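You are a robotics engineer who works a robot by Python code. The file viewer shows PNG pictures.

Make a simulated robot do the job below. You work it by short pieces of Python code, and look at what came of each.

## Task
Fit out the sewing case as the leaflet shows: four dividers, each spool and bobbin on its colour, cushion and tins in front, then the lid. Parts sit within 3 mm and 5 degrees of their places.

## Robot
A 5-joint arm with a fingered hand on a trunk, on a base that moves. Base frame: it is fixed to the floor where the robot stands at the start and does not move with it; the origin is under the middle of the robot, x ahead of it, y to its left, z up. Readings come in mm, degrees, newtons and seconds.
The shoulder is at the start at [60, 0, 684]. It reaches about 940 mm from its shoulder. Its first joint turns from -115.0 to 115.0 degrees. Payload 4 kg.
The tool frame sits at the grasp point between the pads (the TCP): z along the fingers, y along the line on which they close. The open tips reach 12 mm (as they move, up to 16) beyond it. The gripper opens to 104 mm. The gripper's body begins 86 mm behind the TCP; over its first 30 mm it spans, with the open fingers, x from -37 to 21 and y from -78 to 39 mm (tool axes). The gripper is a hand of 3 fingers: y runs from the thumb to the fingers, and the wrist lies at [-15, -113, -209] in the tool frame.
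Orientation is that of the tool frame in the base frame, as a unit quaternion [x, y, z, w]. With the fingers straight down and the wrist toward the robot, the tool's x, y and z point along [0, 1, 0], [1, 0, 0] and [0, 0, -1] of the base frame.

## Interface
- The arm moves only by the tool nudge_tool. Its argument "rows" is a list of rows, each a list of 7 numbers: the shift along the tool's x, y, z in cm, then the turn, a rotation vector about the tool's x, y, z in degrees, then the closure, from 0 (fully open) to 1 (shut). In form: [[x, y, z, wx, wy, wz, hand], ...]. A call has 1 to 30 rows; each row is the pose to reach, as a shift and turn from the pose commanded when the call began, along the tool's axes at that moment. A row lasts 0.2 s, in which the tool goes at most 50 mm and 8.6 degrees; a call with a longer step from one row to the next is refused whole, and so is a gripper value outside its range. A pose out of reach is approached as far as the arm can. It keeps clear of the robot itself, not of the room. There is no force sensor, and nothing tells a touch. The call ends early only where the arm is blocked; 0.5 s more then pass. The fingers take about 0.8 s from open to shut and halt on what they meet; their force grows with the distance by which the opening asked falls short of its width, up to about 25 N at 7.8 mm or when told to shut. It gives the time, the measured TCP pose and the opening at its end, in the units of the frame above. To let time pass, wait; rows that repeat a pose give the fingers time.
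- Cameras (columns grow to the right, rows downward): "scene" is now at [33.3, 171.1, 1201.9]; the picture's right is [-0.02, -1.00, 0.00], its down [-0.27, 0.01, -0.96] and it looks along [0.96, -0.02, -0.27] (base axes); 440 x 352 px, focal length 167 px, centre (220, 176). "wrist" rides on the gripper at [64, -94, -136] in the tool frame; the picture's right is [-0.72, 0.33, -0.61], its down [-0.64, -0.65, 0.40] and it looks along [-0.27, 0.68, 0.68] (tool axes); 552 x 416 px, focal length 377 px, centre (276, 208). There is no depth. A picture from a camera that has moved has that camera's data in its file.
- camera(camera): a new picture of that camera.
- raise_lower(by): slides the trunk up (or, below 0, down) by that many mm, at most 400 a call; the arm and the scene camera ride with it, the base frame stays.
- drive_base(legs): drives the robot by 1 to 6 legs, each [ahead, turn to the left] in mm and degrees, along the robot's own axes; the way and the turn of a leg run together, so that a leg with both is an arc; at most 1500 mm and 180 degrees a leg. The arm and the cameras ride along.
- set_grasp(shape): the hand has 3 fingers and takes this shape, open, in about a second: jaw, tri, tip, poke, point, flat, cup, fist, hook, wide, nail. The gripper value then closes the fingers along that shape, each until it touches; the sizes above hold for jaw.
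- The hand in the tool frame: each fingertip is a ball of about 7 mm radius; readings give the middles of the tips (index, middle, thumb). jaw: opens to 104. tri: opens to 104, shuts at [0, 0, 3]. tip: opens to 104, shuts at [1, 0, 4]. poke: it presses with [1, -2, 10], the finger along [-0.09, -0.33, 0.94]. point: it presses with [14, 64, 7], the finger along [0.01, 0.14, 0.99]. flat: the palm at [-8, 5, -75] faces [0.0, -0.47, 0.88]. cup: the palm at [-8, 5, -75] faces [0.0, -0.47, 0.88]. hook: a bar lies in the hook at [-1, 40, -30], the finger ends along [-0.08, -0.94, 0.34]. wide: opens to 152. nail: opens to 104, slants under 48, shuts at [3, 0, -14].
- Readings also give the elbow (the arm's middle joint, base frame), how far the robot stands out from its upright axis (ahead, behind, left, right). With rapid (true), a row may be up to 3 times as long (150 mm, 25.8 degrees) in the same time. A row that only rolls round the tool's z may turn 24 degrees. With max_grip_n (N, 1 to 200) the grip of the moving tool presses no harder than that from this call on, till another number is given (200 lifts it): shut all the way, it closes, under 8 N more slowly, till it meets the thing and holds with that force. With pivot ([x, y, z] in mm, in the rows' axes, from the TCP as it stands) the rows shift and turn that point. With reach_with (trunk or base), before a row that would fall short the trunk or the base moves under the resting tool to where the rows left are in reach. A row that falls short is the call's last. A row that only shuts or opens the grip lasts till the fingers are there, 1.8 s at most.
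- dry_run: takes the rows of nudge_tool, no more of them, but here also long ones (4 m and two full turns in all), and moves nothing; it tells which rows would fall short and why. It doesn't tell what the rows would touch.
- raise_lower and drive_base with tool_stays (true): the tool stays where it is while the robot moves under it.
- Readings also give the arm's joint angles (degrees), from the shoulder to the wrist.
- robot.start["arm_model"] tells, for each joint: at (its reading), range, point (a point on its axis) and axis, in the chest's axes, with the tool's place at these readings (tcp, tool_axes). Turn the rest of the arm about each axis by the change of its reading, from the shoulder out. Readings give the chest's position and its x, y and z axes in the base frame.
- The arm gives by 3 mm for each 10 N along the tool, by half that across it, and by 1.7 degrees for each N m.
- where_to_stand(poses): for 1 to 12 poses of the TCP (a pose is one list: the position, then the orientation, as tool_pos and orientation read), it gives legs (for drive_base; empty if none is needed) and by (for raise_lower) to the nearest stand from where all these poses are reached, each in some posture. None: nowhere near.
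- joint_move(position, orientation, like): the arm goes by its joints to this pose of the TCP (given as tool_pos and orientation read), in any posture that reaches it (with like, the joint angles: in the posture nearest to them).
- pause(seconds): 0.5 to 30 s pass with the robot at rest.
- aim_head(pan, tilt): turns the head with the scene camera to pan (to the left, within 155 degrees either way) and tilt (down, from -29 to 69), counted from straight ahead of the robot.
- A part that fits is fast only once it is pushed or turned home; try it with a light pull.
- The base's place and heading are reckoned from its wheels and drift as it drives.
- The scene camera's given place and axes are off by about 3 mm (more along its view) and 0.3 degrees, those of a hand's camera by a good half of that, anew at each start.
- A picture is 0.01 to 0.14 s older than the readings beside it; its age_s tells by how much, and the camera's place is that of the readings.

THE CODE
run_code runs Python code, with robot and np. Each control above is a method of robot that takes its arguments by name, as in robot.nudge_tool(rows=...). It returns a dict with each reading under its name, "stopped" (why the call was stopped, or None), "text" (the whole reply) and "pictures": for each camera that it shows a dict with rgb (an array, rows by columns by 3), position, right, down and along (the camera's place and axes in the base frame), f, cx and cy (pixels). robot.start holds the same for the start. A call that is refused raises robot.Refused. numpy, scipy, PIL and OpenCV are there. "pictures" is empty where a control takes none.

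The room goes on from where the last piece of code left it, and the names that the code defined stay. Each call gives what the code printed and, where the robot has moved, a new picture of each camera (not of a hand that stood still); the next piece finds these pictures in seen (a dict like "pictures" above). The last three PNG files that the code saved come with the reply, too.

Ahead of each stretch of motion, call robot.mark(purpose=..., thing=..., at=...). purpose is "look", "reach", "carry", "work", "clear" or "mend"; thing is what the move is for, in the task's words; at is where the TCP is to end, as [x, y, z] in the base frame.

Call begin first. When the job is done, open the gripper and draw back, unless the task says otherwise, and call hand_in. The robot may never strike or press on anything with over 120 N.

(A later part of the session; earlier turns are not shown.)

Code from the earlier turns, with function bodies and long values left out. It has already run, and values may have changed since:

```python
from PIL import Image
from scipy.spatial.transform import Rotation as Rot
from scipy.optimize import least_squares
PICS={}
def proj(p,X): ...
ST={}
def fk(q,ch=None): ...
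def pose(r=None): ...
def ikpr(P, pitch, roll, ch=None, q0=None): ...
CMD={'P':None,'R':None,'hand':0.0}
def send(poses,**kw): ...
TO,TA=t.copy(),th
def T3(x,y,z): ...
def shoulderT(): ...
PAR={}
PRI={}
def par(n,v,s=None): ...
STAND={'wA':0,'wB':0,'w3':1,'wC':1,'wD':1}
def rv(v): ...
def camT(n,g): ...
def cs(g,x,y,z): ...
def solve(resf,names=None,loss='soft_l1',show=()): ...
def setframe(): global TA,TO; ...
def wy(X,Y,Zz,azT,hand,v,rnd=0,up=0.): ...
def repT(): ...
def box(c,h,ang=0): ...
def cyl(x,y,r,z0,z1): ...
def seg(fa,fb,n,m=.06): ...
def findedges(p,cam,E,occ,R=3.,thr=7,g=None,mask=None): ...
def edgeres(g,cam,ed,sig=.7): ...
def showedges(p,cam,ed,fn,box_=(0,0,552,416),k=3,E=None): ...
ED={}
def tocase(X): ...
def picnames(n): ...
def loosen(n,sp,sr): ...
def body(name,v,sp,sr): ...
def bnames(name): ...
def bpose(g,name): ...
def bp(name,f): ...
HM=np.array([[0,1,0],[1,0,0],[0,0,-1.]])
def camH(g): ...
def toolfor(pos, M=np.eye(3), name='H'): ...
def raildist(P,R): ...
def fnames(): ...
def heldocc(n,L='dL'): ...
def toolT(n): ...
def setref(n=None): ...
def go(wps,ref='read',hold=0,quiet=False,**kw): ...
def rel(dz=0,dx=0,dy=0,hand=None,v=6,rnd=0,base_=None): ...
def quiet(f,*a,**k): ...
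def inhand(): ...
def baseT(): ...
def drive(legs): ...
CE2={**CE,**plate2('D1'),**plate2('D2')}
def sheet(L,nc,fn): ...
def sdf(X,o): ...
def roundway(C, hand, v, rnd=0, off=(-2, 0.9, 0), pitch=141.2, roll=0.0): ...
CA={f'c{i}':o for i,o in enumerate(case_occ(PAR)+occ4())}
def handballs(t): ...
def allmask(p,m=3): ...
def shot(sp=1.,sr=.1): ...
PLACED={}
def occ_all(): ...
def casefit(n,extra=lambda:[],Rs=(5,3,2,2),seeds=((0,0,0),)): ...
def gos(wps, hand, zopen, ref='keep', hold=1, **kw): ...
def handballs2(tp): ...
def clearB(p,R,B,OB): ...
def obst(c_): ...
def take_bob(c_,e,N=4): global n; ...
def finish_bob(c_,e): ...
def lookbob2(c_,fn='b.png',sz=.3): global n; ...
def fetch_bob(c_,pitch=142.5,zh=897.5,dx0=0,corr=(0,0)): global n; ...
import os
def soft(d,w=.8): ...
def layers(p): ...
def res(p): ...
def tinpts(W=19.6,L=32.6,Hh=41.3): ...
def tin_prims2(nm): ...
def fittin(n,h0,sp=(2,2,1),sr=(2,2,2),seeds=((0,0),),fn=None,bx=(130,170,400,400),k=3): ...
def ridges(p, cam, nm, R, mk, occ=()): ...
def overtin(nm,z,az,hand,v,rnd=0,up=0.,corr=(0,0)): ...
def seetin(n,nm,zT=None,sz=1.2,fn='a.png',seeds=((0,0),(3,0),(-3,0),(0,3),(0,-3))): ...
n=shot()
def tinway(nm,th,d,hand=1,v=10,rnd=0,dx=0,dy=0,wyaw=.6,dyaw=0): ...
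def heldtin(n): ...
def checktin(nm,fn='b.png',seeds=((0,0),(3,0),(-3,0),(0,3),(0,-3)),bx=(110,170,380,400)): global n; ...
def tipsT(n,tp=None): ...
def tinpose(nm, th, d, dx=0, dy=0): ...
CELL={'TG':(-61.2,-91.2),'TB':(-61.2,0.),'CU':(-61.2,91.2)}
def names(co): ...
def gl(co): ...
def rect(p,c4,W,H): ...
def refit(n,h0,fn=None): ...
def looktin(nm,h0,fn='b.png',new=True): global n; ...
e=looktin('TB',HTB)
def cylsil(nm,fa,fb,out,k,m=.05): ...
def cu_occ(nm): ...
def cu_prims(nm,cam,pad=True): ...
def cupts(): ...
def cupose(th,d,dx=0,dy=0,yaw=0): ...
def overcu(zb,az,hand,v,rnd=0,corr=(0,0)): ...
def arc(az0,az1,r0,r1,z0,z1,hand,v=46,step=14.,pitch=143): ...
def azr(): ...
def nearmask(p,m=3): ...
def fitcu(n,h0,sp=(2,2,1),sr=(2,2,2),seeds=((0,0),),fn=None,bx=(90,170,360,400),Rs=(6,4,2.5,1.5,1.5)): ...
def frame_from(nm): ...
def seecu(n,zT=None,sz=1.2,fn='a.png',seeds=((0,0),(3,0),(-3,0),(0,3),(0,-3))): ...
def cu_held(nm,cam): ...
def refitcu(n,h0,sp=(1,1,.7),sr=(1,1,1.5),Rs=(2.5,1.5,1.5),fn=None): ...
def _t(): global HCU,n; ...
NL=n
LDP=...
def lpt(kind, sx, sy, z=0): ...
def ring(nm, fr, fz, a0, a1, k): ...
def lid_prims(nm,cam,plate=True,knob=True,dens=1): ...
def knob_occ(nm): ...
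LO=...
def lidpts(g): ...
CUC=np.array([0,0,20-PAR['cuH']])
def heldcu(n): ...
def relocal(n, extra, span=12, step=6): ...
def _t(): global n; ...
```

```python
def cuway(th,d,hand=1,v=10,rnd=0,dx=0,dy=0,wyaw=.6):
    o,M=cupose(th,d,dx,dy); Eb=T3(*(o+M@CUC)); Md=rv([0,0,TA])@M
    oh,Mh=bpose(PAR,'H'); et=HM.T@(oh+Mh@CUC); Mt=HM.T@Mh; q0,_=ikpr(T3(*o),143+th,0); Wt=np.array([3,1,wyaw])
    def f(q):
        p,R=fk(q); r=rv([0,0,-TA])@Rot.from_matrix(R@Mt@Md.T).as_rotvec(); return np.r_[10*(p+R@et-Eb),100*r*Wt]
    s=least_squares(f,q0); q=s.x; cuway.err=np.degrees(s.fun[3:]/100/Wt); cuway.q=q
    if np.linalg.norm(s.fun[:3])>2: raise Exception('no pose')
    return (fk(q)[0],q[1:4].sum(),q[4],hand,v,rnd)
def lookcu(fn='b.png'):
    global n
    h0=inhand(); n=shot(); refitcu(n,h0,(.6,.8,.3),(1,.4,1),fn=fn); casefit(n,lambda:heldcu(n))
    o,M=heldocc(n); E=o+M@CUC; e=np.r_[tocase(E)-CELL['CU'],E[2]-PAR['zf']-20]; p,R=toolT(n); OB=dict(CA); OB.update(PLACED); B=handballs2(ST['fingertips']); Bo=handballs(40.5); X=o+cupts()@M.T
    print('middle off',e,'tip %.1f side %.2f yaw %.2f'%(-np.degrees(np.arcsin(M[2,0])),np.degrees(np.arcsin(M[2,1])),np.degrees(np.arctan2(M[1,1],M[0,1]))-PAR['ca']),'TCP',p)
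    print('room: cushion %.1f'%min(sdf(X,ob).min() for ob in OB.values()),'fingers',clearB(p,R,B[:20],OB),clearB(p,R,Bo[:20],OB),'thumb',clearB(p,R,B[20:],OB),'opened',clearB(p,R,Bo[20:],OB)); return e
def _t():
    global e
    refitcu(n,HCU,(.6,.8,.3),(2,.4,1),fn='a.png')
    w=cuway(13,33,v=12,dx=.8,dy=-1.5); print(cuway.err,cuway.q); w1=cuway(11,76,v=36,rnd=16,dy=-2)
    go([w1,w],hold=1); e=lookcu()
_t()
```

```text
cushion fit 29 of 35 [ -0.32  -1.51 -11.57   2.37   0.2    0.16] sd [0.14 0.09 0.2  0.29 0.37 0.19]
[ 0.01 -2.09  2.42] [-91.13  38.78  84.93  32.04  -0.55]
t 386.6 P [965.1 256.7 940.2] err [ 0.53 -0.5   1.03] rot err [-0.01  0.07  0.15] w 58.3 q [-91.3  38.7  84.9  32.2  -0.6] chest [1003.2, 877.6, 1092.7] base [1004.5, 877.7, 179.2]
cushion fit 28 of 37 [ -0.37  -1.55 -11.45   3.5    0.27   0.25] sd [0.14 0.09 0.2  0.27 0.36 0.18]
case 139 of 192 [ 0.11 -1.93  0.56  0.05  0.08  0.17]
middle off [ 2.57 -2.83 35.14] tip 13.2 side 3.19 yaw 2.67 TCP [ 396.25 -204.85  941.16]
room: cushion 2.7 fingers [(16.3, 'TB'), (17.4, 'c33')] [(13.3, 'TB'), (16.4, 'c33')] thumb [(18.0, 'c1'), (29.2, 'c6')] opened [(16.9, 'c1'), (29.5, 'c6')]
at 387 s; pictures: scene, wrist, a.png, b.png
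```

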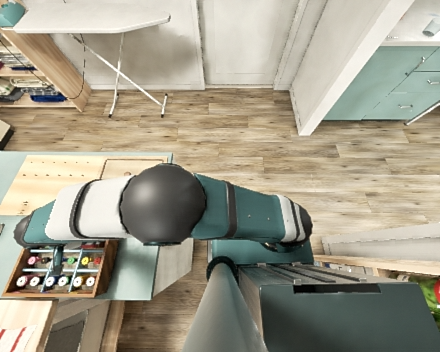

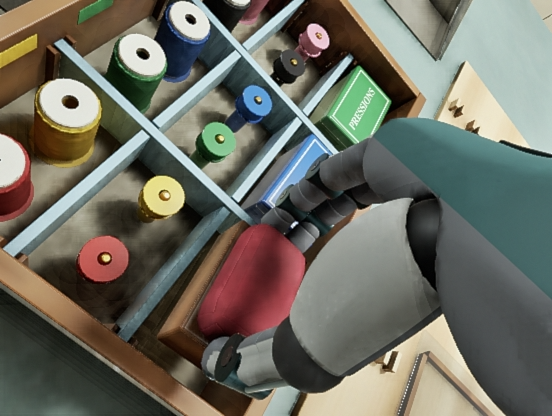

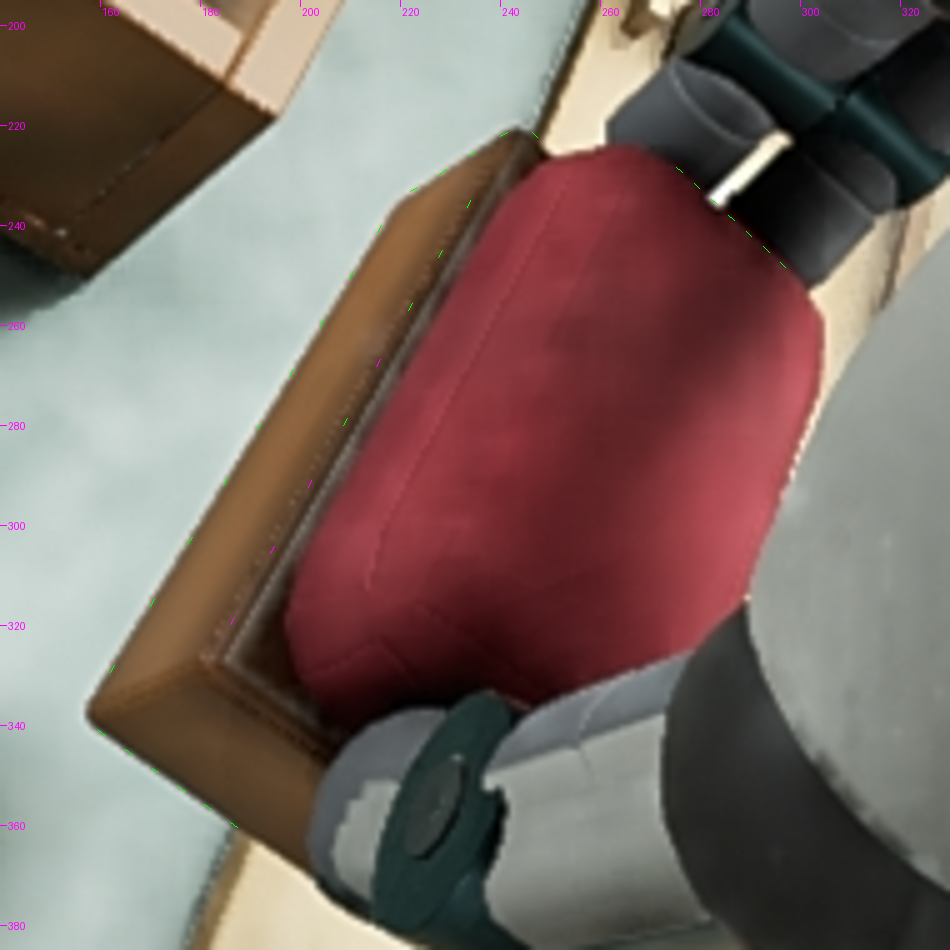

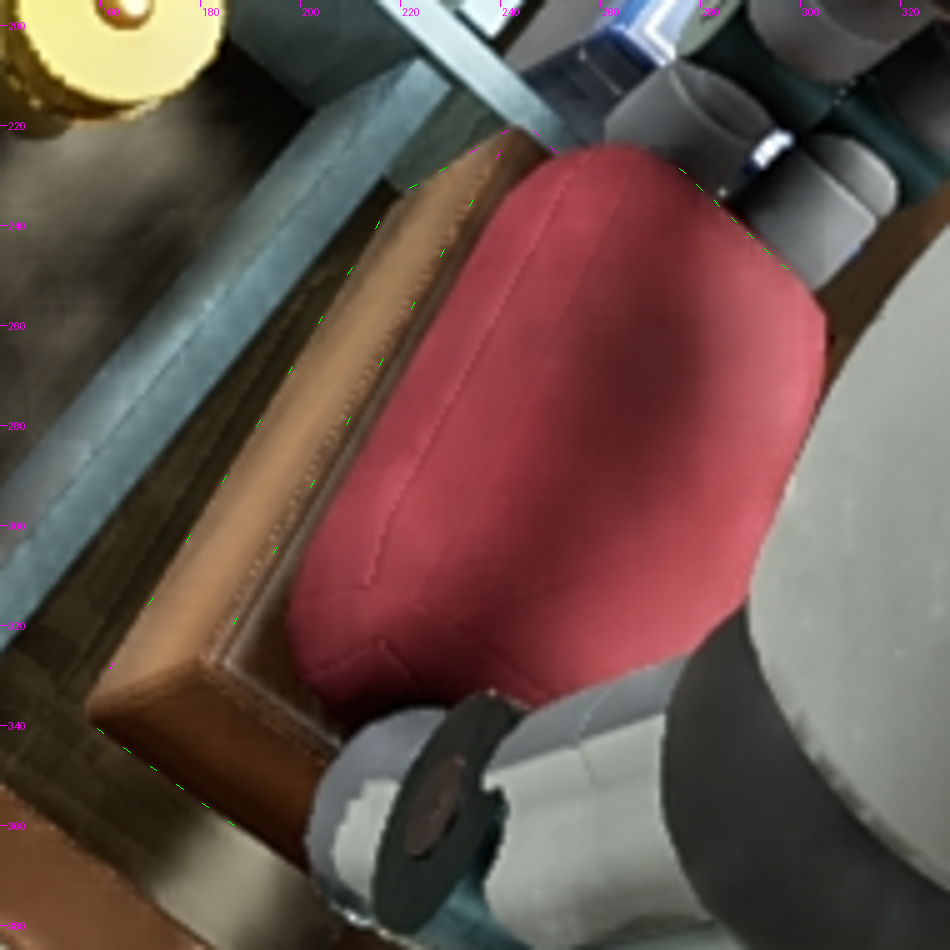

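```python
def lookcu(h0,fn='b.png'):
    global n
    n=shot(); cam=camH(PAR); mk=nearmask(PICS[n],1); body('H',h0,(.4,.8,.2),(.2,.3,.7))
    for R_ in (2.5,1.5):
        E=cu_held('H',cam); E.pop('sl'); ed=findedges(PICS[n],cam,E,cu_occ('H'),R_,thr=7,mask=mk); quiet(solve,lambda g:edgeres(g,cam,ed,.5),bnames('H'))
    print('in hand',inhand(),len(edgeres(PAR,cam,ed))); showedges(PICS[n],cam,ed,fn,(140,195,330,385),5); casefit(n,lambda:heldcu(n))
    o,M=heldocc(n); E=o+M@CUC; e=np.r_[tocase(E)-CELL['CU'],E[2]-PAR['zf']-20]; p,R=toolT(n); OB=dict(CA); OB.update(PLACED); B=handballs2(ST['fingertips']); Bo=handballs(40.5); X=o+cupts()@M.T
    print('middle off',e,'tip %.1f side %.2f yaw %.2f'%(-np.degrees(np.arcsin(M[2,0])),np.degrees(np.arcsin(M[2,1])),np.degrees(np.arctan2(M[1,1],M[0,1]))-PAR['ca']),'TCP',p)
    print('room: cushion %.1f'%min(sdf(X,ob).min() for ob in OB.values()),'fingers',clearB(p,R,B[:20],OB),clearB(p,R,Bo[:20],OB),'thumb',clearB(p,R,B[20:],OB),'opened',clearB(p,R,Bo[20:],OB)); return e
HCU2=[-.3,-1.3,-11.55,1.6,.2,0]
def _t():
    global e
    f=lambda w:(w[0],w[1],w[2]+1.9,*w[3:])
    go([f(rel(-4,dx=-1.7,dy=2.3,v=6,rnd=1.5)),f(rel(-13.3,dx=-1.7,dy=2.3,v=4))],ref='keep',hold=1); e=lookcu(HCU2)
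_t()
```

```text
t 387.8 P [962.6 257.7 925.9] err [-0.34 -1.85  0.03] rot err [0.21 0.05 0.25] w 58.4 q [-91.   39.6  85.9  30.4   1.1] chest [1003.3, 877.5, 1092.7] base [1004.5, 877.7, 179.2]
in hand [ -0.32  -1.07 -11.49   1.55   0.12  -1.26] 27
case 135 of 170 [ 0.48 -1.04  0.74  0.15  0.    0.22]
middle off [ 1.28 -1.53 21.38] tip 13.2 side 1.71 yaw -0.27 TCP [ 394.31 -203.6   927.46]
room: cushion 3.0 fingers [(3.3, 'c33'), (4.8, 'TB')] [(2.5, 'c33'), (2.9, 'TB')] thumb [(7.4, 'c1'), (22.6, 'c6')] opened [(5.0, 'c1'), (22.7, 'c6')]
at 388 s; pictures: scene, wrist, b.png
```

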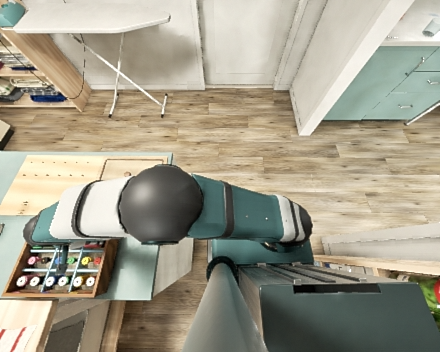

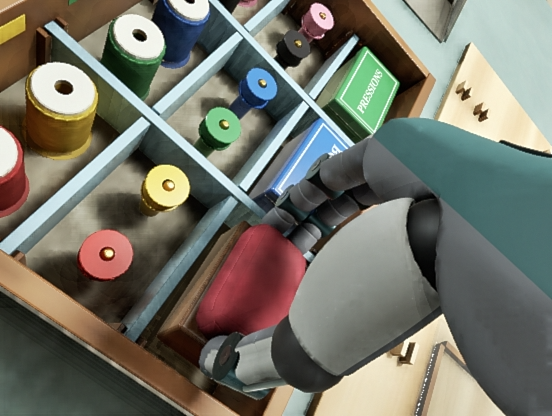

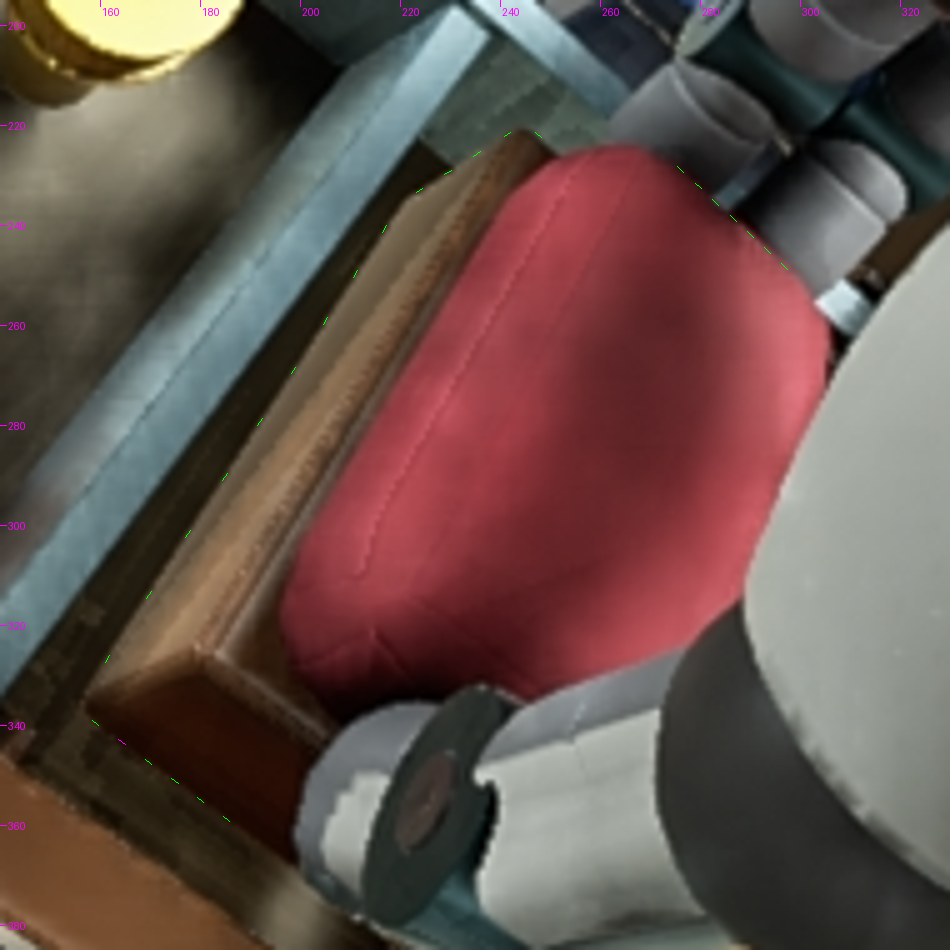

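```python
def checkcu(fn='b.png',seeds=((0,0),(3,0),(-3,0),(0,3),(0,-3)),new=True,bx=(110,170,380,400)):
    global n
    c0=cs(PAR,*CELL['CU'],PAR['zf']+PAR['cuH']+.2)
    if new: n=shot(); PLACED['CU']=box(c0+[0,0,-4],(22,35,21)); casefit(n)
    PLACED.pop('CU',None); cam=camT(n,PAR); mk=allmask(PICS[n],2); best=None
    for sd in seeds:
        body('CU',[*c0,0,0,PAR['ca']-90],(4,4,.4),(.2,.2,4)); PAR['CUx']+=sd[0]; PAR['CUy']+=sd[1]
        for R_ in (5,3,2,1.5):
            E=cu_prims('CU',cam); E.update(cu_held('CU',cam)); E.pop('tl1',None)
            ed=findedges(PICS[n],cam,E,occ_all()+cu_occ('CU'),R_,thr=6,mask=mk); SD=quiet(solve,lambda g:edgeres(g,cam,ed,.5),bnames('CU'))
        r_=edgeres(PAR,cam,ed,.5); sc=(np.abs(r_)<1).sum()
        if best is None or sc>best[0]: best=(sc,[PAR[k] for k in bnames('CU')],ed,len(r_),SD)
    PAR.update(zip(bnames('CU'),best[1])); o,M=bpose(PAR,'CU'); PLACED['CU']=box(o+M@CUC,(33.5,20.2,20.3),M)
    print('cushion fit',best[0],'of',best[3],'off',tocase(o)-CELL['CU'],'block top',o[2],'angles',np.array(best[1][3:]),'sd',np.array([best[4][k] for k in bnames('CU')]))
    showedges(PICS[n],cam,best[2],fn,bx,4)
def _t():
    go([rel(0,dx=0,dy=1.5,v=2)],ref='keep',hold=1)
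    robot.mark(purpose='clear',thing='cushion',at=CMD['P'].tolist())
    send([(CMD['P'].copy(),CMD['R'].copy(),.355)]*3); print(ST['clock'],ST['width'],ST['fingertips']); checkcu(); print(tipsT(n))
_t()
```

```text
t 388.3 P [963.6 259.6 925.7] err [ 0.61 -1.45 -0.17] rot err [0.09 0.03 0.36] w 58.5 q [-91.1  39.3  86.4  30.1   1.2] chest [1003.2, 877.6, 1092.7] base [1004.5, 877.7, 179.2]
389.5 67.5 [[5.7, 41.3, 4.4], [-10.8, 41.0, 4.6], [1.0, -41.3, 3.2]]
case 128 of 171 [-0.39 -1.71  0.26  0.2  -0.03  0.1 ]
cushion fit 18 of 36 off [2.   1.16] block top 896.047878003511 angles [  0.63  -0.15 -89.88] sd [0.1  0.19 0.33 0.17 0.2  0.19]
[[-52.33  48.22 913.85]
 [-68.83  48.19 913.59]
 [-58.99 128.3  933.58]]
at 390 s; pictures: scene, wrist, b.png
```

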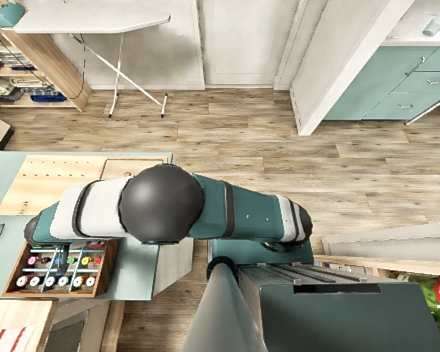

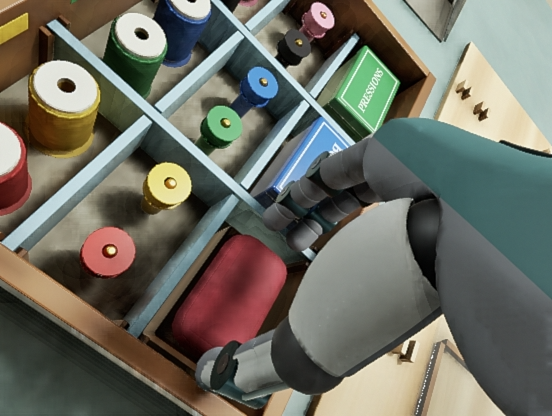

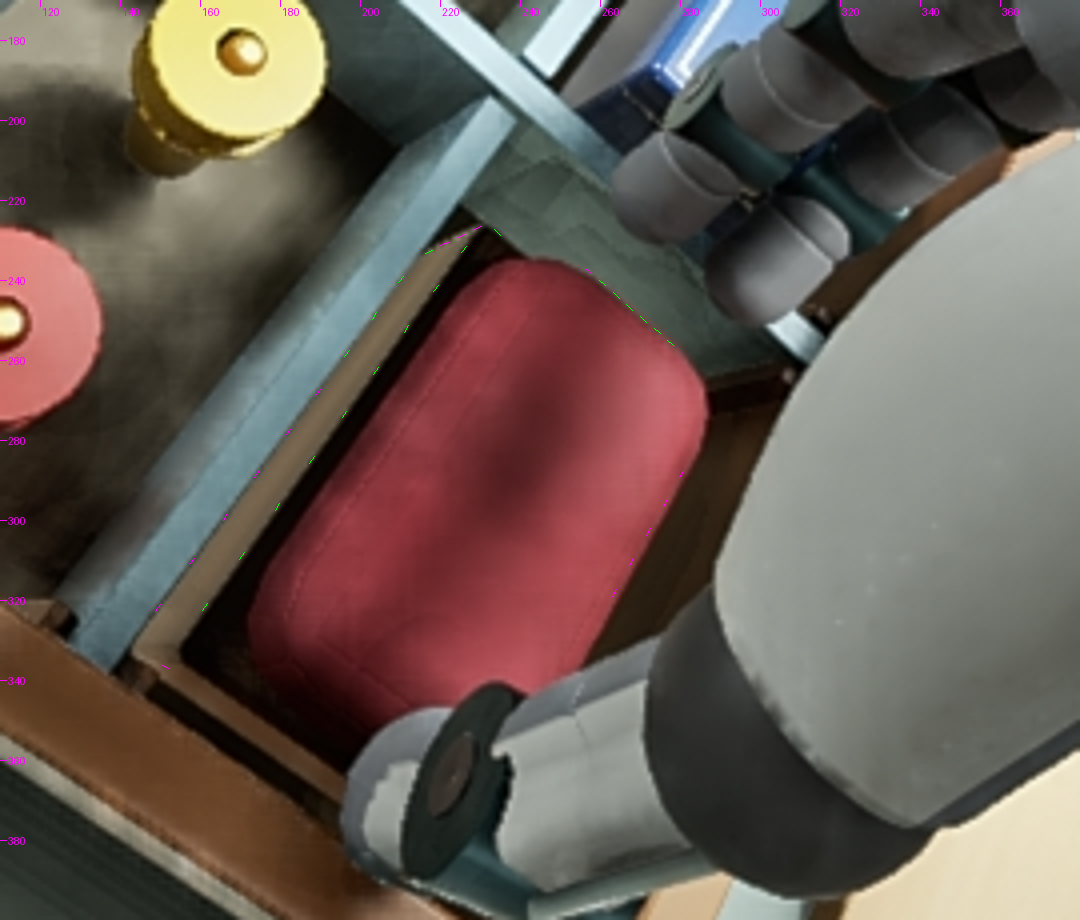

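```python
def cu_all(nm,cam,bottom=True):
    E={}; S=lambda f1,f2,k,m=.08:seg(bp(nm,f1),bp(nm,f2),k,m); o,M=bpose(PAR,nm); c=M.T@(cam['position']-o)
    for s in (1,-1):
        if s*c[1]>PAR['cuW']+15:
            E[f'sl{s}']=S(lambda g,s=s:(-g['cuL'],s*g['cuW'],-g['cuB']),lambda g,s=s:(g['cuL'],s*g['cuW'],-g['cuB']),9)
            if bottom: E[f'bl{s}']=S(lambda g,s=s:(-g['cuL'],s*(g['cuW']-.2),-g['cuH']+.7),lambda g,s=s:(g['cuL'],s*(g['cuW']-.2),-g['cuH']+.7),9)
        if s*c[0]>PAR['cuL']+10:
            E[f'ss{s}']=S(lambda g,s=s:(s*g['cuL'],-g['cuW'],-g['cuB']),lambda g,s=s:(s*g['cuL'],g['cuW'],-g['cuB']),7)
            if bottom: E[f'bs{s}']=S(lambda g,s=s:(s*(g['cuL']-.2),-g['cuW'],-g['cuH']+.7),lambda g,s=s:(s*(g['cuL']-.2),g['cuW'],-g['cuH']+.7),6)
        for s2 in (1,-1):
            if (s*c[0]>PAR['cuL']+3)!=(s2*c[1]>PAR['cuW']+3): E[f'v{s}{s2}']=S(lambda g,s=s,s2=s2:(s*(g['cuL']-.4),s2*(g['cuW']-.4),-g['cuH']),lambda g,s=s,s2=s2:(s*(g['cuL']-.4),s2*(g['cuW']-.4),0),4,.15)
        E[f'pl{s}']=cylsil(nm,lambda g,s=s:(-g['puL'],s*g['puW'],g['puZ']),lambda g,s=s:(g['puL'],s*g['puW'],g['puZ']),(0,s,0),9,.12)
        E[f'ps{s}']=cylsil(nm,lambda g,s=s:(s*g['puL'],-g['puW'],g['puZ']),lambda g,s=s:(s*g['puL'],g['puW'],g['puZ']),(s,0,0),6,.15)
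    return E
def redimg(p):
    a=p['rgb'].astype(float); r=255*np.clip((a[...,0]-a[...,1]-.8*(a[...,1]-a[...,2]))/(a.sum(2)/3+25),0,1.2)/1.2
    return dict(p,rgb=np.dstack([r]*3))
def cu_edges(m,cam,nm,R_,occ,mk,bottom=True):
    E=cu_all(nm,cam,bottom); pd=lambda k:k[0]=='p'; o,M=bpose(PAR,nm); c=M.T@(cam['position']-o)
    nearside=lambda k:pd(k) and int(k[2:])*c[1 if k[1]=='l' else 0]>0
    return findedges(PICS[m],cam,{k:v for k,v in E.items() if not nearside(k)},occ+cu_occ(nm)[:2],R_,thr=6,mask=mk)+findedges(redimg(PICS[m]),cam,{k:v for k,v in E.items() if nearside(k)},occ,R_,thr=10,mask=mk)
def _t():
    print([(m,STAND[m]) for m in list(PICS)[-14:]])
    ns=['p47','p48','wA','w3','p130','p131','p132','p133']; body('C0',[109.5,-551.1,895,0,0,-6.3],(1,1,2),(.01,.01,1))
    for k,v,s in (('cuL',33.4,.5),('cuW',20.2,.5),('cuH',25.5,1.5),('cuB',1.2,.5),('puL',23.9,2),('puW',11,2),('puZ',6.5,2),('puR',8,1.5)): par(k,v,s)
    N_=['C0x','C0y','C0z','C0c','cuL','cuW','cuH','cuB','puL','puW','puZ','puR']
    for m in ns:
        if m[0]=='p': loosen(m,1.5,.12)
    for R_ in (5,3,2,1.5):
        eds={m:cu_edges(m,camT(m,PAR),'C0',R_,[],allmask(PICS[m],3) if m[0]=='p' else None) for m in ns}
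        solve(lambda g:np.concatenate([edgeres(g,camT(m,g),eds[m]) for m in ns]+[[(g['C0z']-g['cuH']-869.5)/.2]]*9),N_+sum([picnames(m) for m in ns if m[0]=='p'],[]),show=N_)
    L=[]
    for m in ('p47','p130','p131','p132'):
        u,v=proj(camT(m,PAR),bpose(PAR,'C0')[0])[0].astype(int); showedges(PICS[m],camT(m,PAR),eds[m],'t.png',(u-85,v-90,u+85,v+90),4); L.append(np.array(Image.open('t.png'))); print(m,[round(PAR[k],1) for k in picnames(m)])
    os.remove('t.png'); sheet(L,2,'a.png')
_t()
```

```text
[('p127', 13), ('p128', 13), ('p129', 13), ('p130', 14), ('p131', 15), ('p132', 15), ('p133', 15), ('p134', 15), ('p135', 15), ('p136', 16), ('p137', 17), ('p138', 17), ('p139', 17), ('p140', 17)]
n 460 rms 1.88 | C0x=109.82(0.12) C0y=-551.52(0.10) C0z=895.63(0.50) C0c=-6.41(0.10) cuL=33.59(0.11) cuW=20.69(0.07) cuH=26.14(0.50) cuB=1.03(0.45) puL=19.35(0.75) puW=6.35(0.72) puZ=5.60(0.50) puR=12.75(0.70)
n 459 rms 1.19 | C0x=109.79(0.12) C0y=-551.55(0.10) C0z=895.87(0.50) C0c=-6.44(0.09) cuL=33.46(0.10) cuW=20.71(0.07) cuH=26.38(0.49) cuB=0.99(0.45) puL=19.93(0.76) puW=6.91(0.72) puZ=5.69(0.50) puR=12.14(0.71)
n 447 rms 0.81 | C0x=109.86(0.12) C0y=-551.48(0.10) C0z=895.75(0.50) C0c=-6.35(0.09) cuL=33.40(0.10) cuW=20.65(0.07) cuH=26.25(0.49) cuB=1.04(0.45) puL=19.81(0.76) puW=6.82(0.73) puZ=6.07(0.50) puR=12.21(0.71)
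n 442 rms 0.7 | C0x=109.89(0.12) C0y=-551.48(0.10) C0z=895.61(0.50) C0c=-6.38(0.09) cuL=33.44(0.10) cuW=20.69(0.07) cuH=26.11(0.49) cuB=1.06(0.45) puL=19.69(0.76) puW=6.70(0.73) puZ=6.05(0.50) puR=12.35(0.71)
p47 [-0.2, 0.1, -2.0, -0.1, -0.1, -0.1]
p130 [-2.4, -1.8, -1.3, -0.0, -0.1, -0.0]
p131 [1.5, -1.0, -0.8, 0.1, 0.1, -0.0]
p132 [1.2, -1.3, -1.5, 0.0, 0.0, 0.0]
at 390 s; pictures: a.png
```

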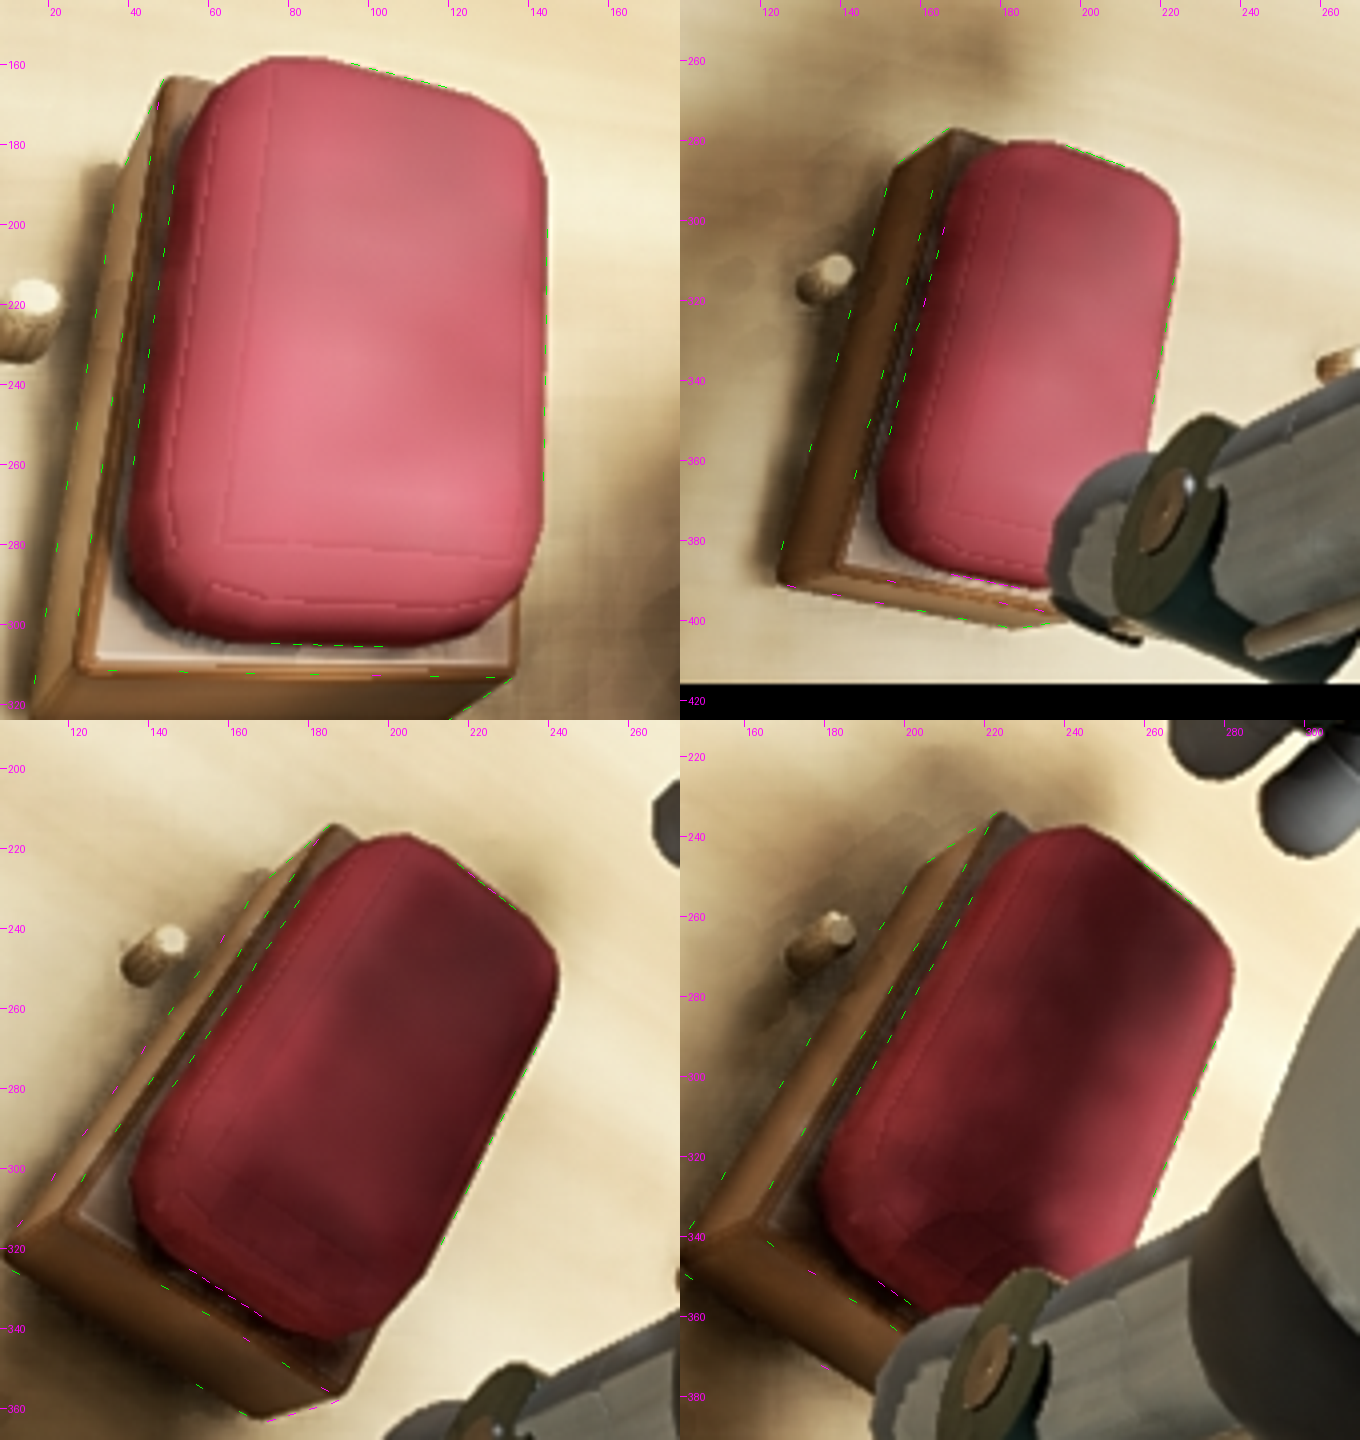

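```python
CUC=np.array([0,0,20-PAR['cuH']])
def checkcu(fn='b.png',new=True,start=None):
    global n
    c0=cs(PAR,*CELL['CU'],PAR['zf']+PAR['cuH'])
    if new: n=shot(); casefit(n)
    keep=PLACED.pop('CU',None); cam=camT(n,PAR); mk=allmask(PICS[n],1); x0=[PAR[k] for k in bnames('CU')]
    body('CU',[*c0,0,0,PAR['ca']-90],(4,4,.35),(.1,.1,4)); PAR['CUx'],PAR['CUy'],PAR['CUc']=x0[0],x0[1],x0[5]
    for R_ in (4,3,2,1.5):
        ed=cu_edges(n,cam,'CU',R_,occ_all(),mk,False); SD=quiet(solve,lambda g:edgeres(g,cam,ed,.5),bnames('CU'))
    r_=edgeres(PAR,cam,ed,.5); o,M=bpose(PAR,'CU'); PLACED['CU']=box(o+M@CUC,(33.5,20.2,20.3),M)
    print('cushion fit',(np.abs(r_)<1).sum(),'of',len(r_),'off',tocase(o)-CELL['CU'],'block top',o[2],'angles',np.array([PAR[k] for k in bnames('CU')[3:]]),'sd',np.array([SD[k] for k in bnames('CU')]))
    print({e_[0]:round(float(edgeres(PAR,cam,[e_],1.).mean()),2) for e_ in ed})
    u,v=proj(cam,o)[0].astype(int); showedges(PICS[n],cam,ed,fn,(u-100,v-100,u+100,v+100),5)
checkcu(new=False); showedges(PICS[n],camT(n,PAR),ED[n],'a.png',(0,0,450,416),3)
```

```text
cushion fit 21 of 43 off [2.11 1.91] block top 898.4664173929865 angles [ -0.02  -0.05 -89.3 ] sd [0.09 0.09 0.24 0.1  0.1  0.2 ]
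{'sl1': -0.3, 'v11': 0.37, 'ps1': -0.4, 'ss-1': 0.55, 'pl-1': -1.26, 'pl1': 1.09, 'ps-1': 0.02}
at 390 s; pictures: b.png, a.png
```

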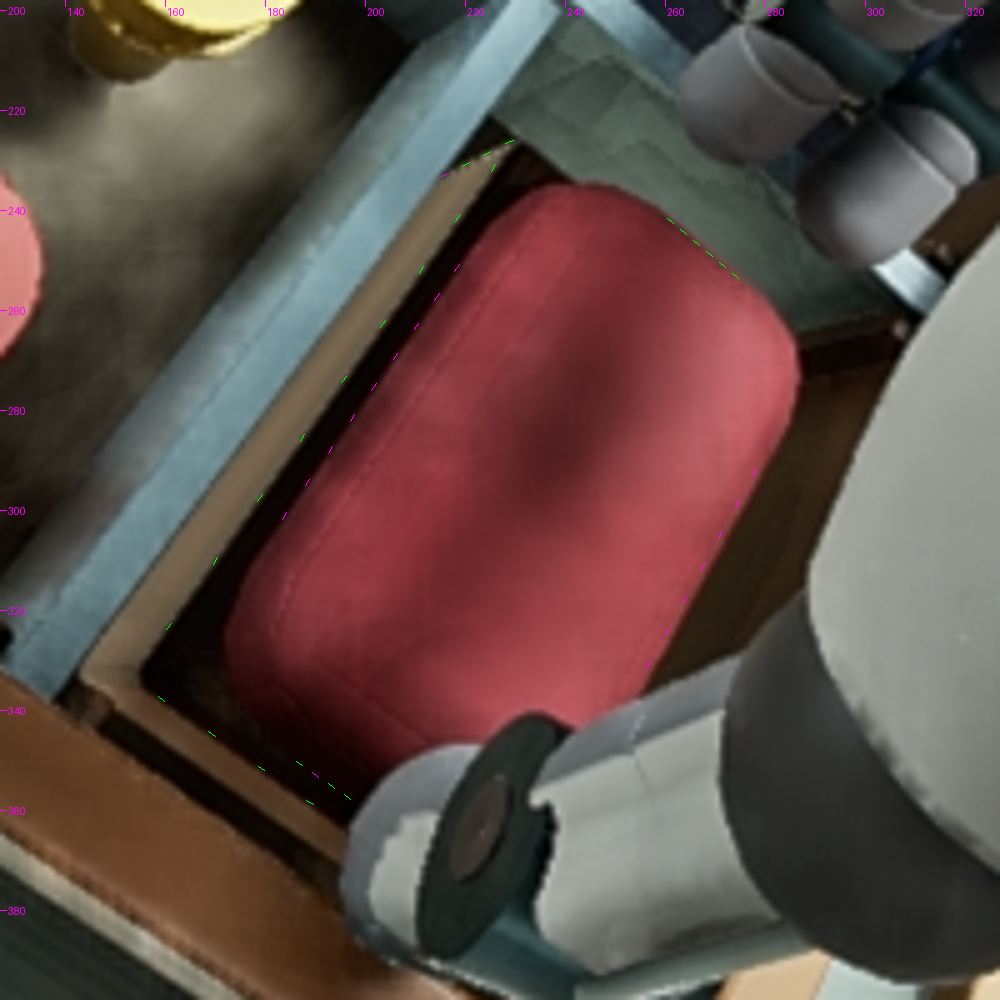

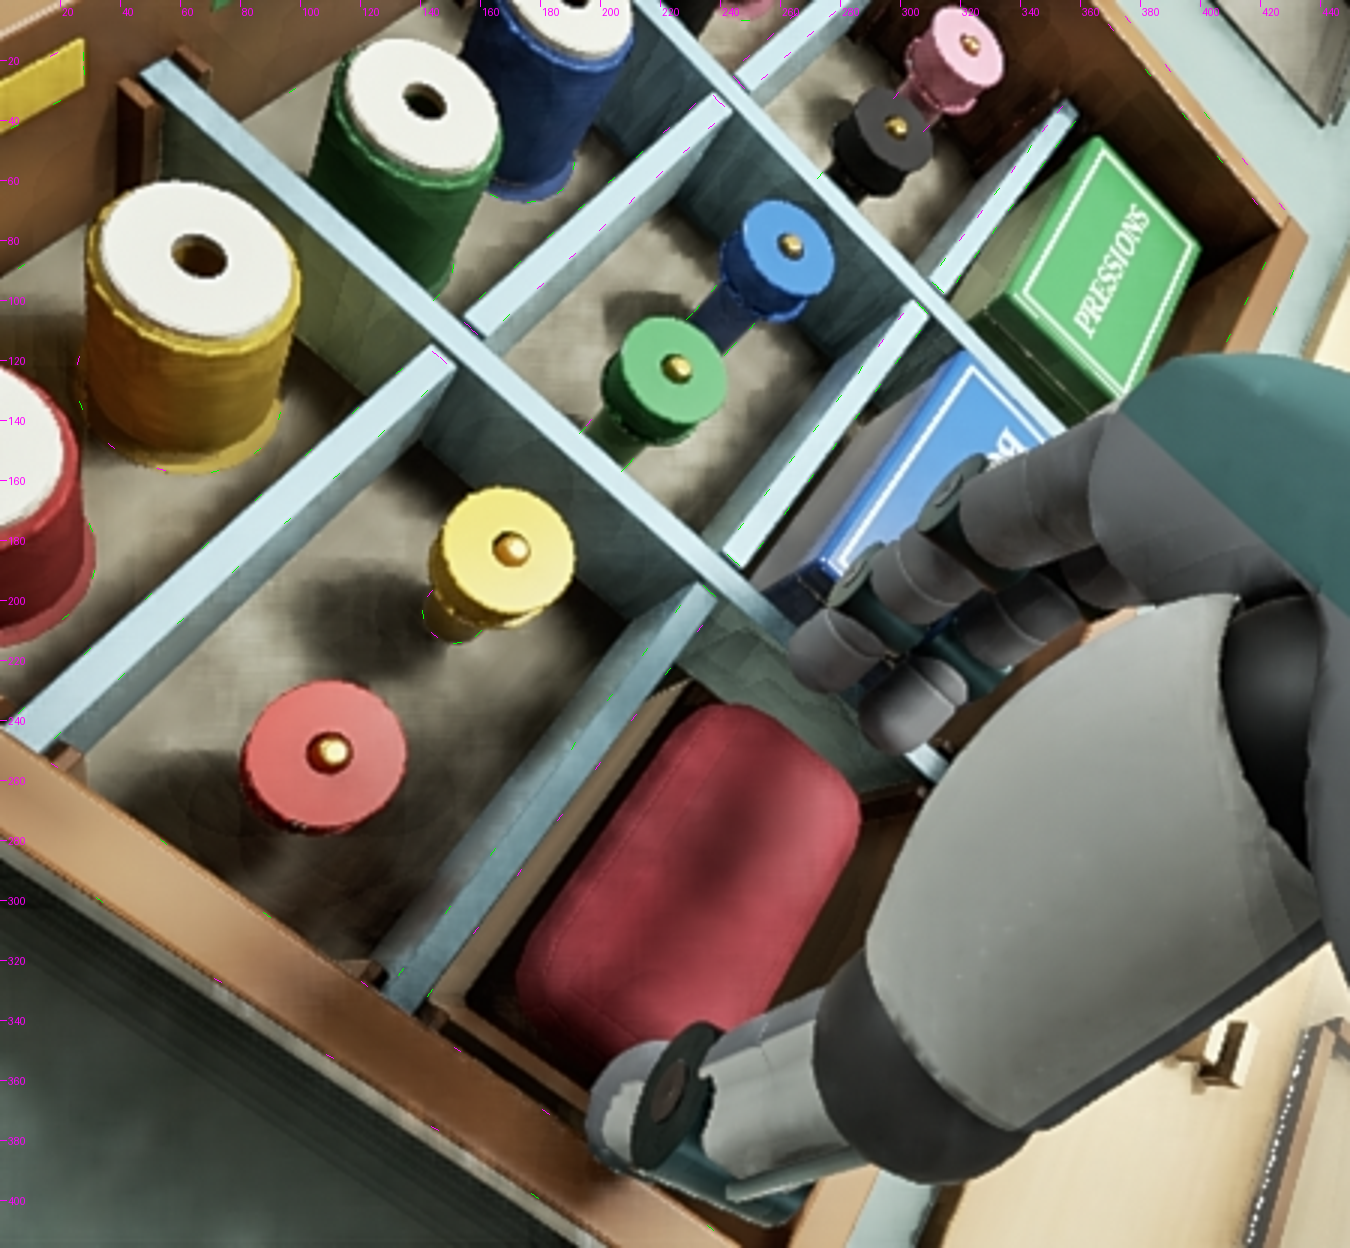

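```python
def checkcu(fn='b.png',new=True):
    global n
    c0=cs(PAR,*CELL['CU'],PAR['zf']+PAR['cuH'])
    if new: n=shot(); casefit(n)
    PLACED.pop('CU',None); cam=camT(n,PAR); mk=allmask(PICS[n],1); x0=[PAR[k] for k in bnames('CU')]; keep={k:PAR[k] for k in ('puR','cuB','cuW','cuL')}
    body('CU',[*c0,0,0,PAR['ca']-90],(4,4,.01),(.01,.01,4)); PAR['CUx'],PAR['CUy'],PAR['CUc']=x0[0],x0[1],x0[5]
    for k,s in (('puR',1.),('cuB',.01),('cuW',.3),('cuL',.3)): PRI[k]=(PAR[k],s)
    for R_ in (4,3,2,1.5):
        ed=cu_edges(n,cam,'CU',R_,occ_all(),mk,False); SD=quiet(solve,lambda g:edgeres(g,cam,ed,.5),bnames('CU')+list(keep))
    r_=edgeres(PAR,cam,ed,.5); o,M=bpose(PAR,'CU'); PLACED['CU']=box(o+M@CUC,(33.5,20.2,20.3),M)
    print('cushion fit',(np.abs(r_)<1).sum(),'of',len(r_),'off',tocase(o)-CELL['CU'],'yaw %.2f'%(PAR['CUc']+90),'sd',np.array([SD[k] for k in ('CUx','CUy','CUc')]),{k:round(PAR[k]-keep[k],2) for k in keep})
    print({e_[0]:round(float(edgeres(PAR,cam,[e_],1.).mean()),2) for e_ in ed})
    u,v=proj(cam,o)[0].astype(int); showedges(PICS[n],cam,ed,fn,(u-100,v-100,u+100,v+100),4); PAR.update(keep)
checkcu(new=False)
print({e_[0]:round(float(edgeres(PAR,camT(n,PAR),[e_],1.).mean()),2) for e_ in ED[n]}); print({k:round(PAR[k],2) for k in ('a','b','tw','zf','zt','cx','cy','ca')})
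```

```text
cushion fit 38 of 43 off [1.45 1.24] yaw 0.51 sd [0.07 0.08 0.2 ] {'puR': 0.66, 'cuB': 0.0, 'cuW': 0.1, 'cuL': 0.63}
{'sl1': -0.02, 'v11': 0.14, 'ps1': 0.31, 'ss-1': 0.16, 'pl-1': -0.31, 'pl1': 0.21, 'ps-1': -0.58}
{'FLFRti': -0.36, 'FLBLti': -0.42, 'FRBRti': -0.56, 'FLFRto': -0.3, 'FLBLto': 0.6, 'FRBRto': -0.69, 'backfloor': 0.51, 'discred': -0.04, 'discyellow': -0.13, 'postbyellow': -0.18, 'ltyellow': 0.84, 'lbyellow': 0.35, 'lryellow': 0.13, 'discgreen': 0.09, 'postgreen': -0.4, 'postbgreen': -0.25, 'discblue': 0.13, 'postblue': -0.02, 'postbblue': 0.34, 'postblack': 0.45, 'discpink': -0.17, 'postpink': -0.07, 'D1top10': 0.91, 'D1top11': 0.55, 'D1top12': 0.14, 'D1nt11': -1.55, 'D1nt1-1': 0.94, 'D1top-10': 0.98, 'D1top-11': 0.76, 'D1top-12': 0.22, 'D1nt-11': -0.99, 'D1nt-1-1': 0.65, 'D2top10': -0.69, 'D2top11': -0.58, 'D2top12': -0.03, 'D2nt11': 0.3, 'D2nt1-1': 0.26, 'D2top-10': -0.24, 'D2top-11': -0.27, 'D2top-12': -0.7, 'D2nt-11': 0.25, 'D2nt-1-1': 0.13}
{'a': 90.08, 'b': 134.96, 'tw': 8.56, 'zf': 870.43, 'zt': 925.46, 'cx': 453.34, 'cy': -289.3, 'ca': 0.01}
at 390 s; pictures: b.png
```

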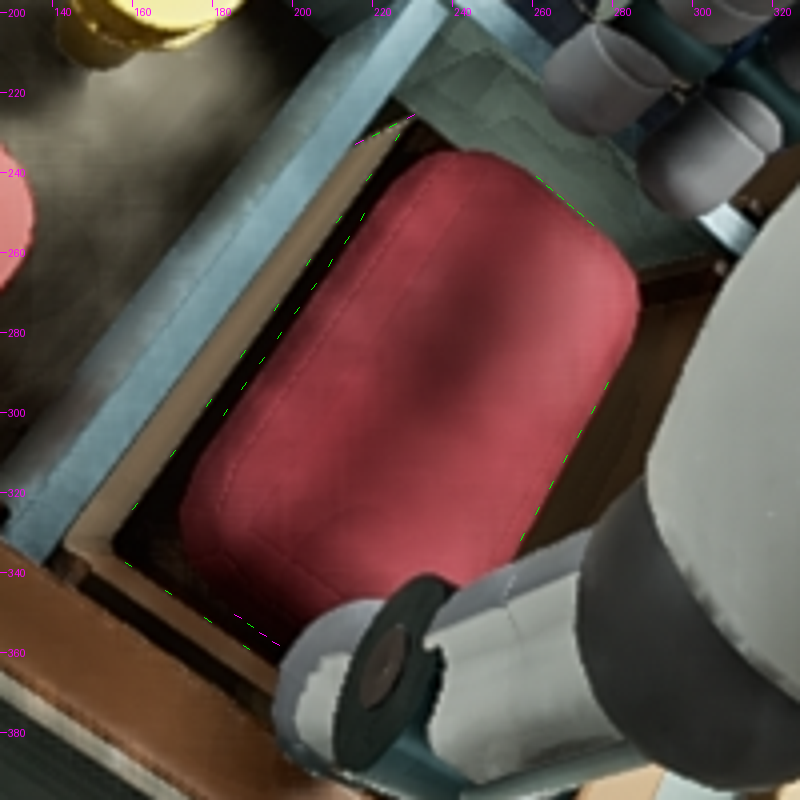

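```python
def _t():
    global n
    robot.mark(purpose='clear',thing='cushion',at=T3(370,-160,975).tolist())
    setref(n); S=shoulderT(); w=wy(S[0]+15,-159,972,-90,.625,22)
    gos([rel(4,v=7,rnd=1),rel(22,v=18,rnd=10),w],.625,946); repT(); n=shot(); casefit(n); checkcu(new=False)
_t()
```

```text
t 391.1 P [938.3 305.9 969.9] err [-2.08  3.48 -2.1 ] rot err [-0.46 -0.23 -0.4 ] w 37.5 q [-88.8  23.6 108.6  10.4   0.3] chest [1003.2, 877.6, 1092.7] base [1004.5, 877.7, 179.2]
  T: [ 366.74 -155.59  969.9 ] closing az -90.40 up 0.45 tilt 0.24 w 37.5
case 160 of 204 [-1.22 -0.49  0.76 -0.04  0.04  0.16]
cushion fit 31 of 36 off [1.9  1.91] yaw -0.47 sd [0.07 0.2  0.25] {'puR': 0.73, 'cuB': 0.0, 'cuW': -0.61, 'cuL': -0.07}
{'sl1': -0.03, 'v11': -0.48, 'ps1': -0.02, 'pl-1': 0.07, 'pl1': 0.06}
at 391 s; pictures: scene, wrist, b.png
```

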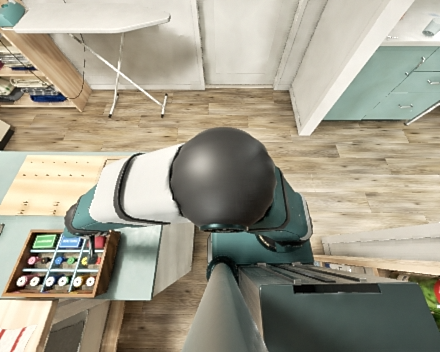

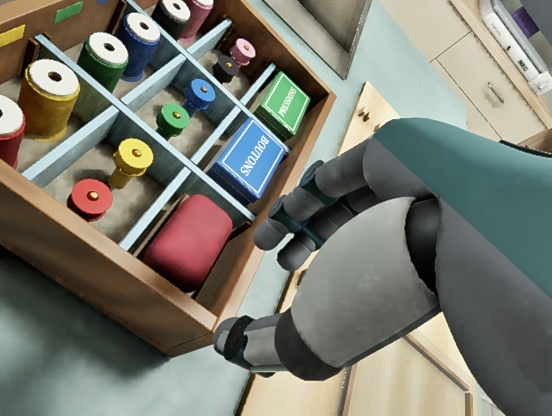

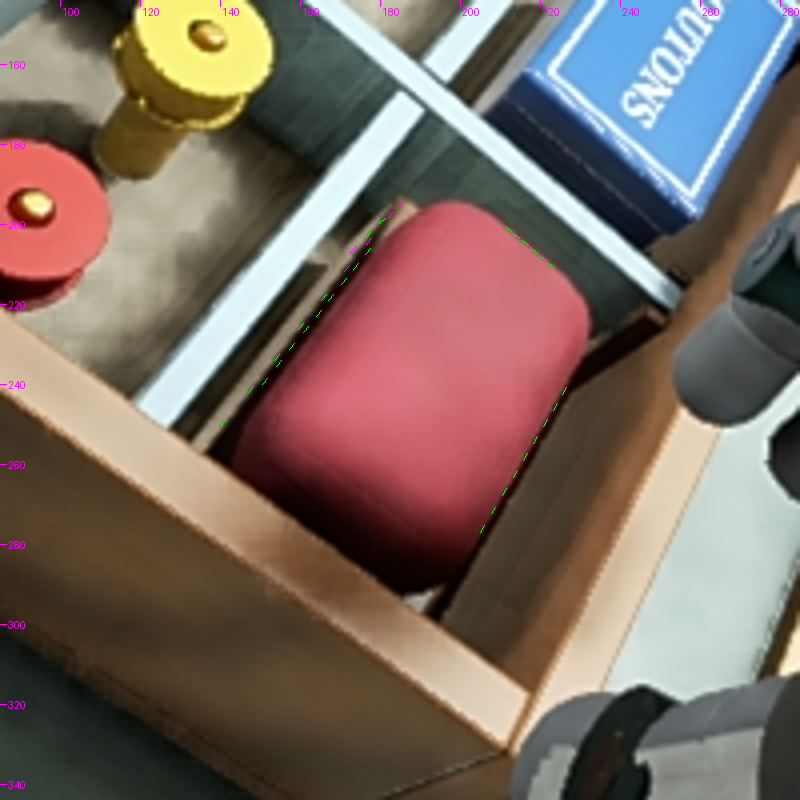

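```python
def _t():
    global n
    C=cs(PAR,CELL['CU'][0]+1.8+2.1,CELL['CU'][1]+1.5,927.5); robot.mark(purpose='mend',thing='cushion',at=T3(C[0]-2,C[1]-1.5,920.5).tolist())
    setref(n); gos([roundway((C[0],C[1],948),.81,24,14,off=(0,0,0),pitch=143),roundway(C,.81,10,off=(0,0,0),pitch=143)],.81,900); repT(); n=shot(); casefit(n); print(ST['fingertips']); print(tipsT(n)); checkcu(new=False)
_t()
```

```text
t 392.5 P [963.5 263.5 928.1] err [-2.8  -0.48  0.6 ] rot err [-0.   -0.12 -0.29] w 19.1 q [-91.2  33.5 100.3   9.2   0.2] chest [1003.2, 877.4, 1092.7] base [1004.5, 877.7, 179.2]
  T: [ 393.24 -197.19  928.1 ] closing az -87.77 up 0.00 tilt 0.11 w 19.1
case 143 of 186 [-0.36 -0.81  0.22  0.02  0.01  0.15]
[[5.9, 17.3, 3.4], [-11.8, 17.3, 4.7], [-0.3, -17.2, 3.1]]
[[-51.61  75.12 924.97]
 [-69.3   74.4  923.63]
 [-59.21 109.34 925.32]]
cushion fit 28 of 29 off [1.51 1.01] yaw 0.61 sd [0.13 0.17 0.2 ] {'puR': 0.8, 'cuB': -0.0, 'cuW': 0.17, 'cuL': 0.12}
{'sl1': -0.04, 'v11': 0.2, 'pl-1': -0.08, 'pl1': -0.02, 'ps-1': 0.03}
at 392 s; pictures: scene, wrist, b.png
```

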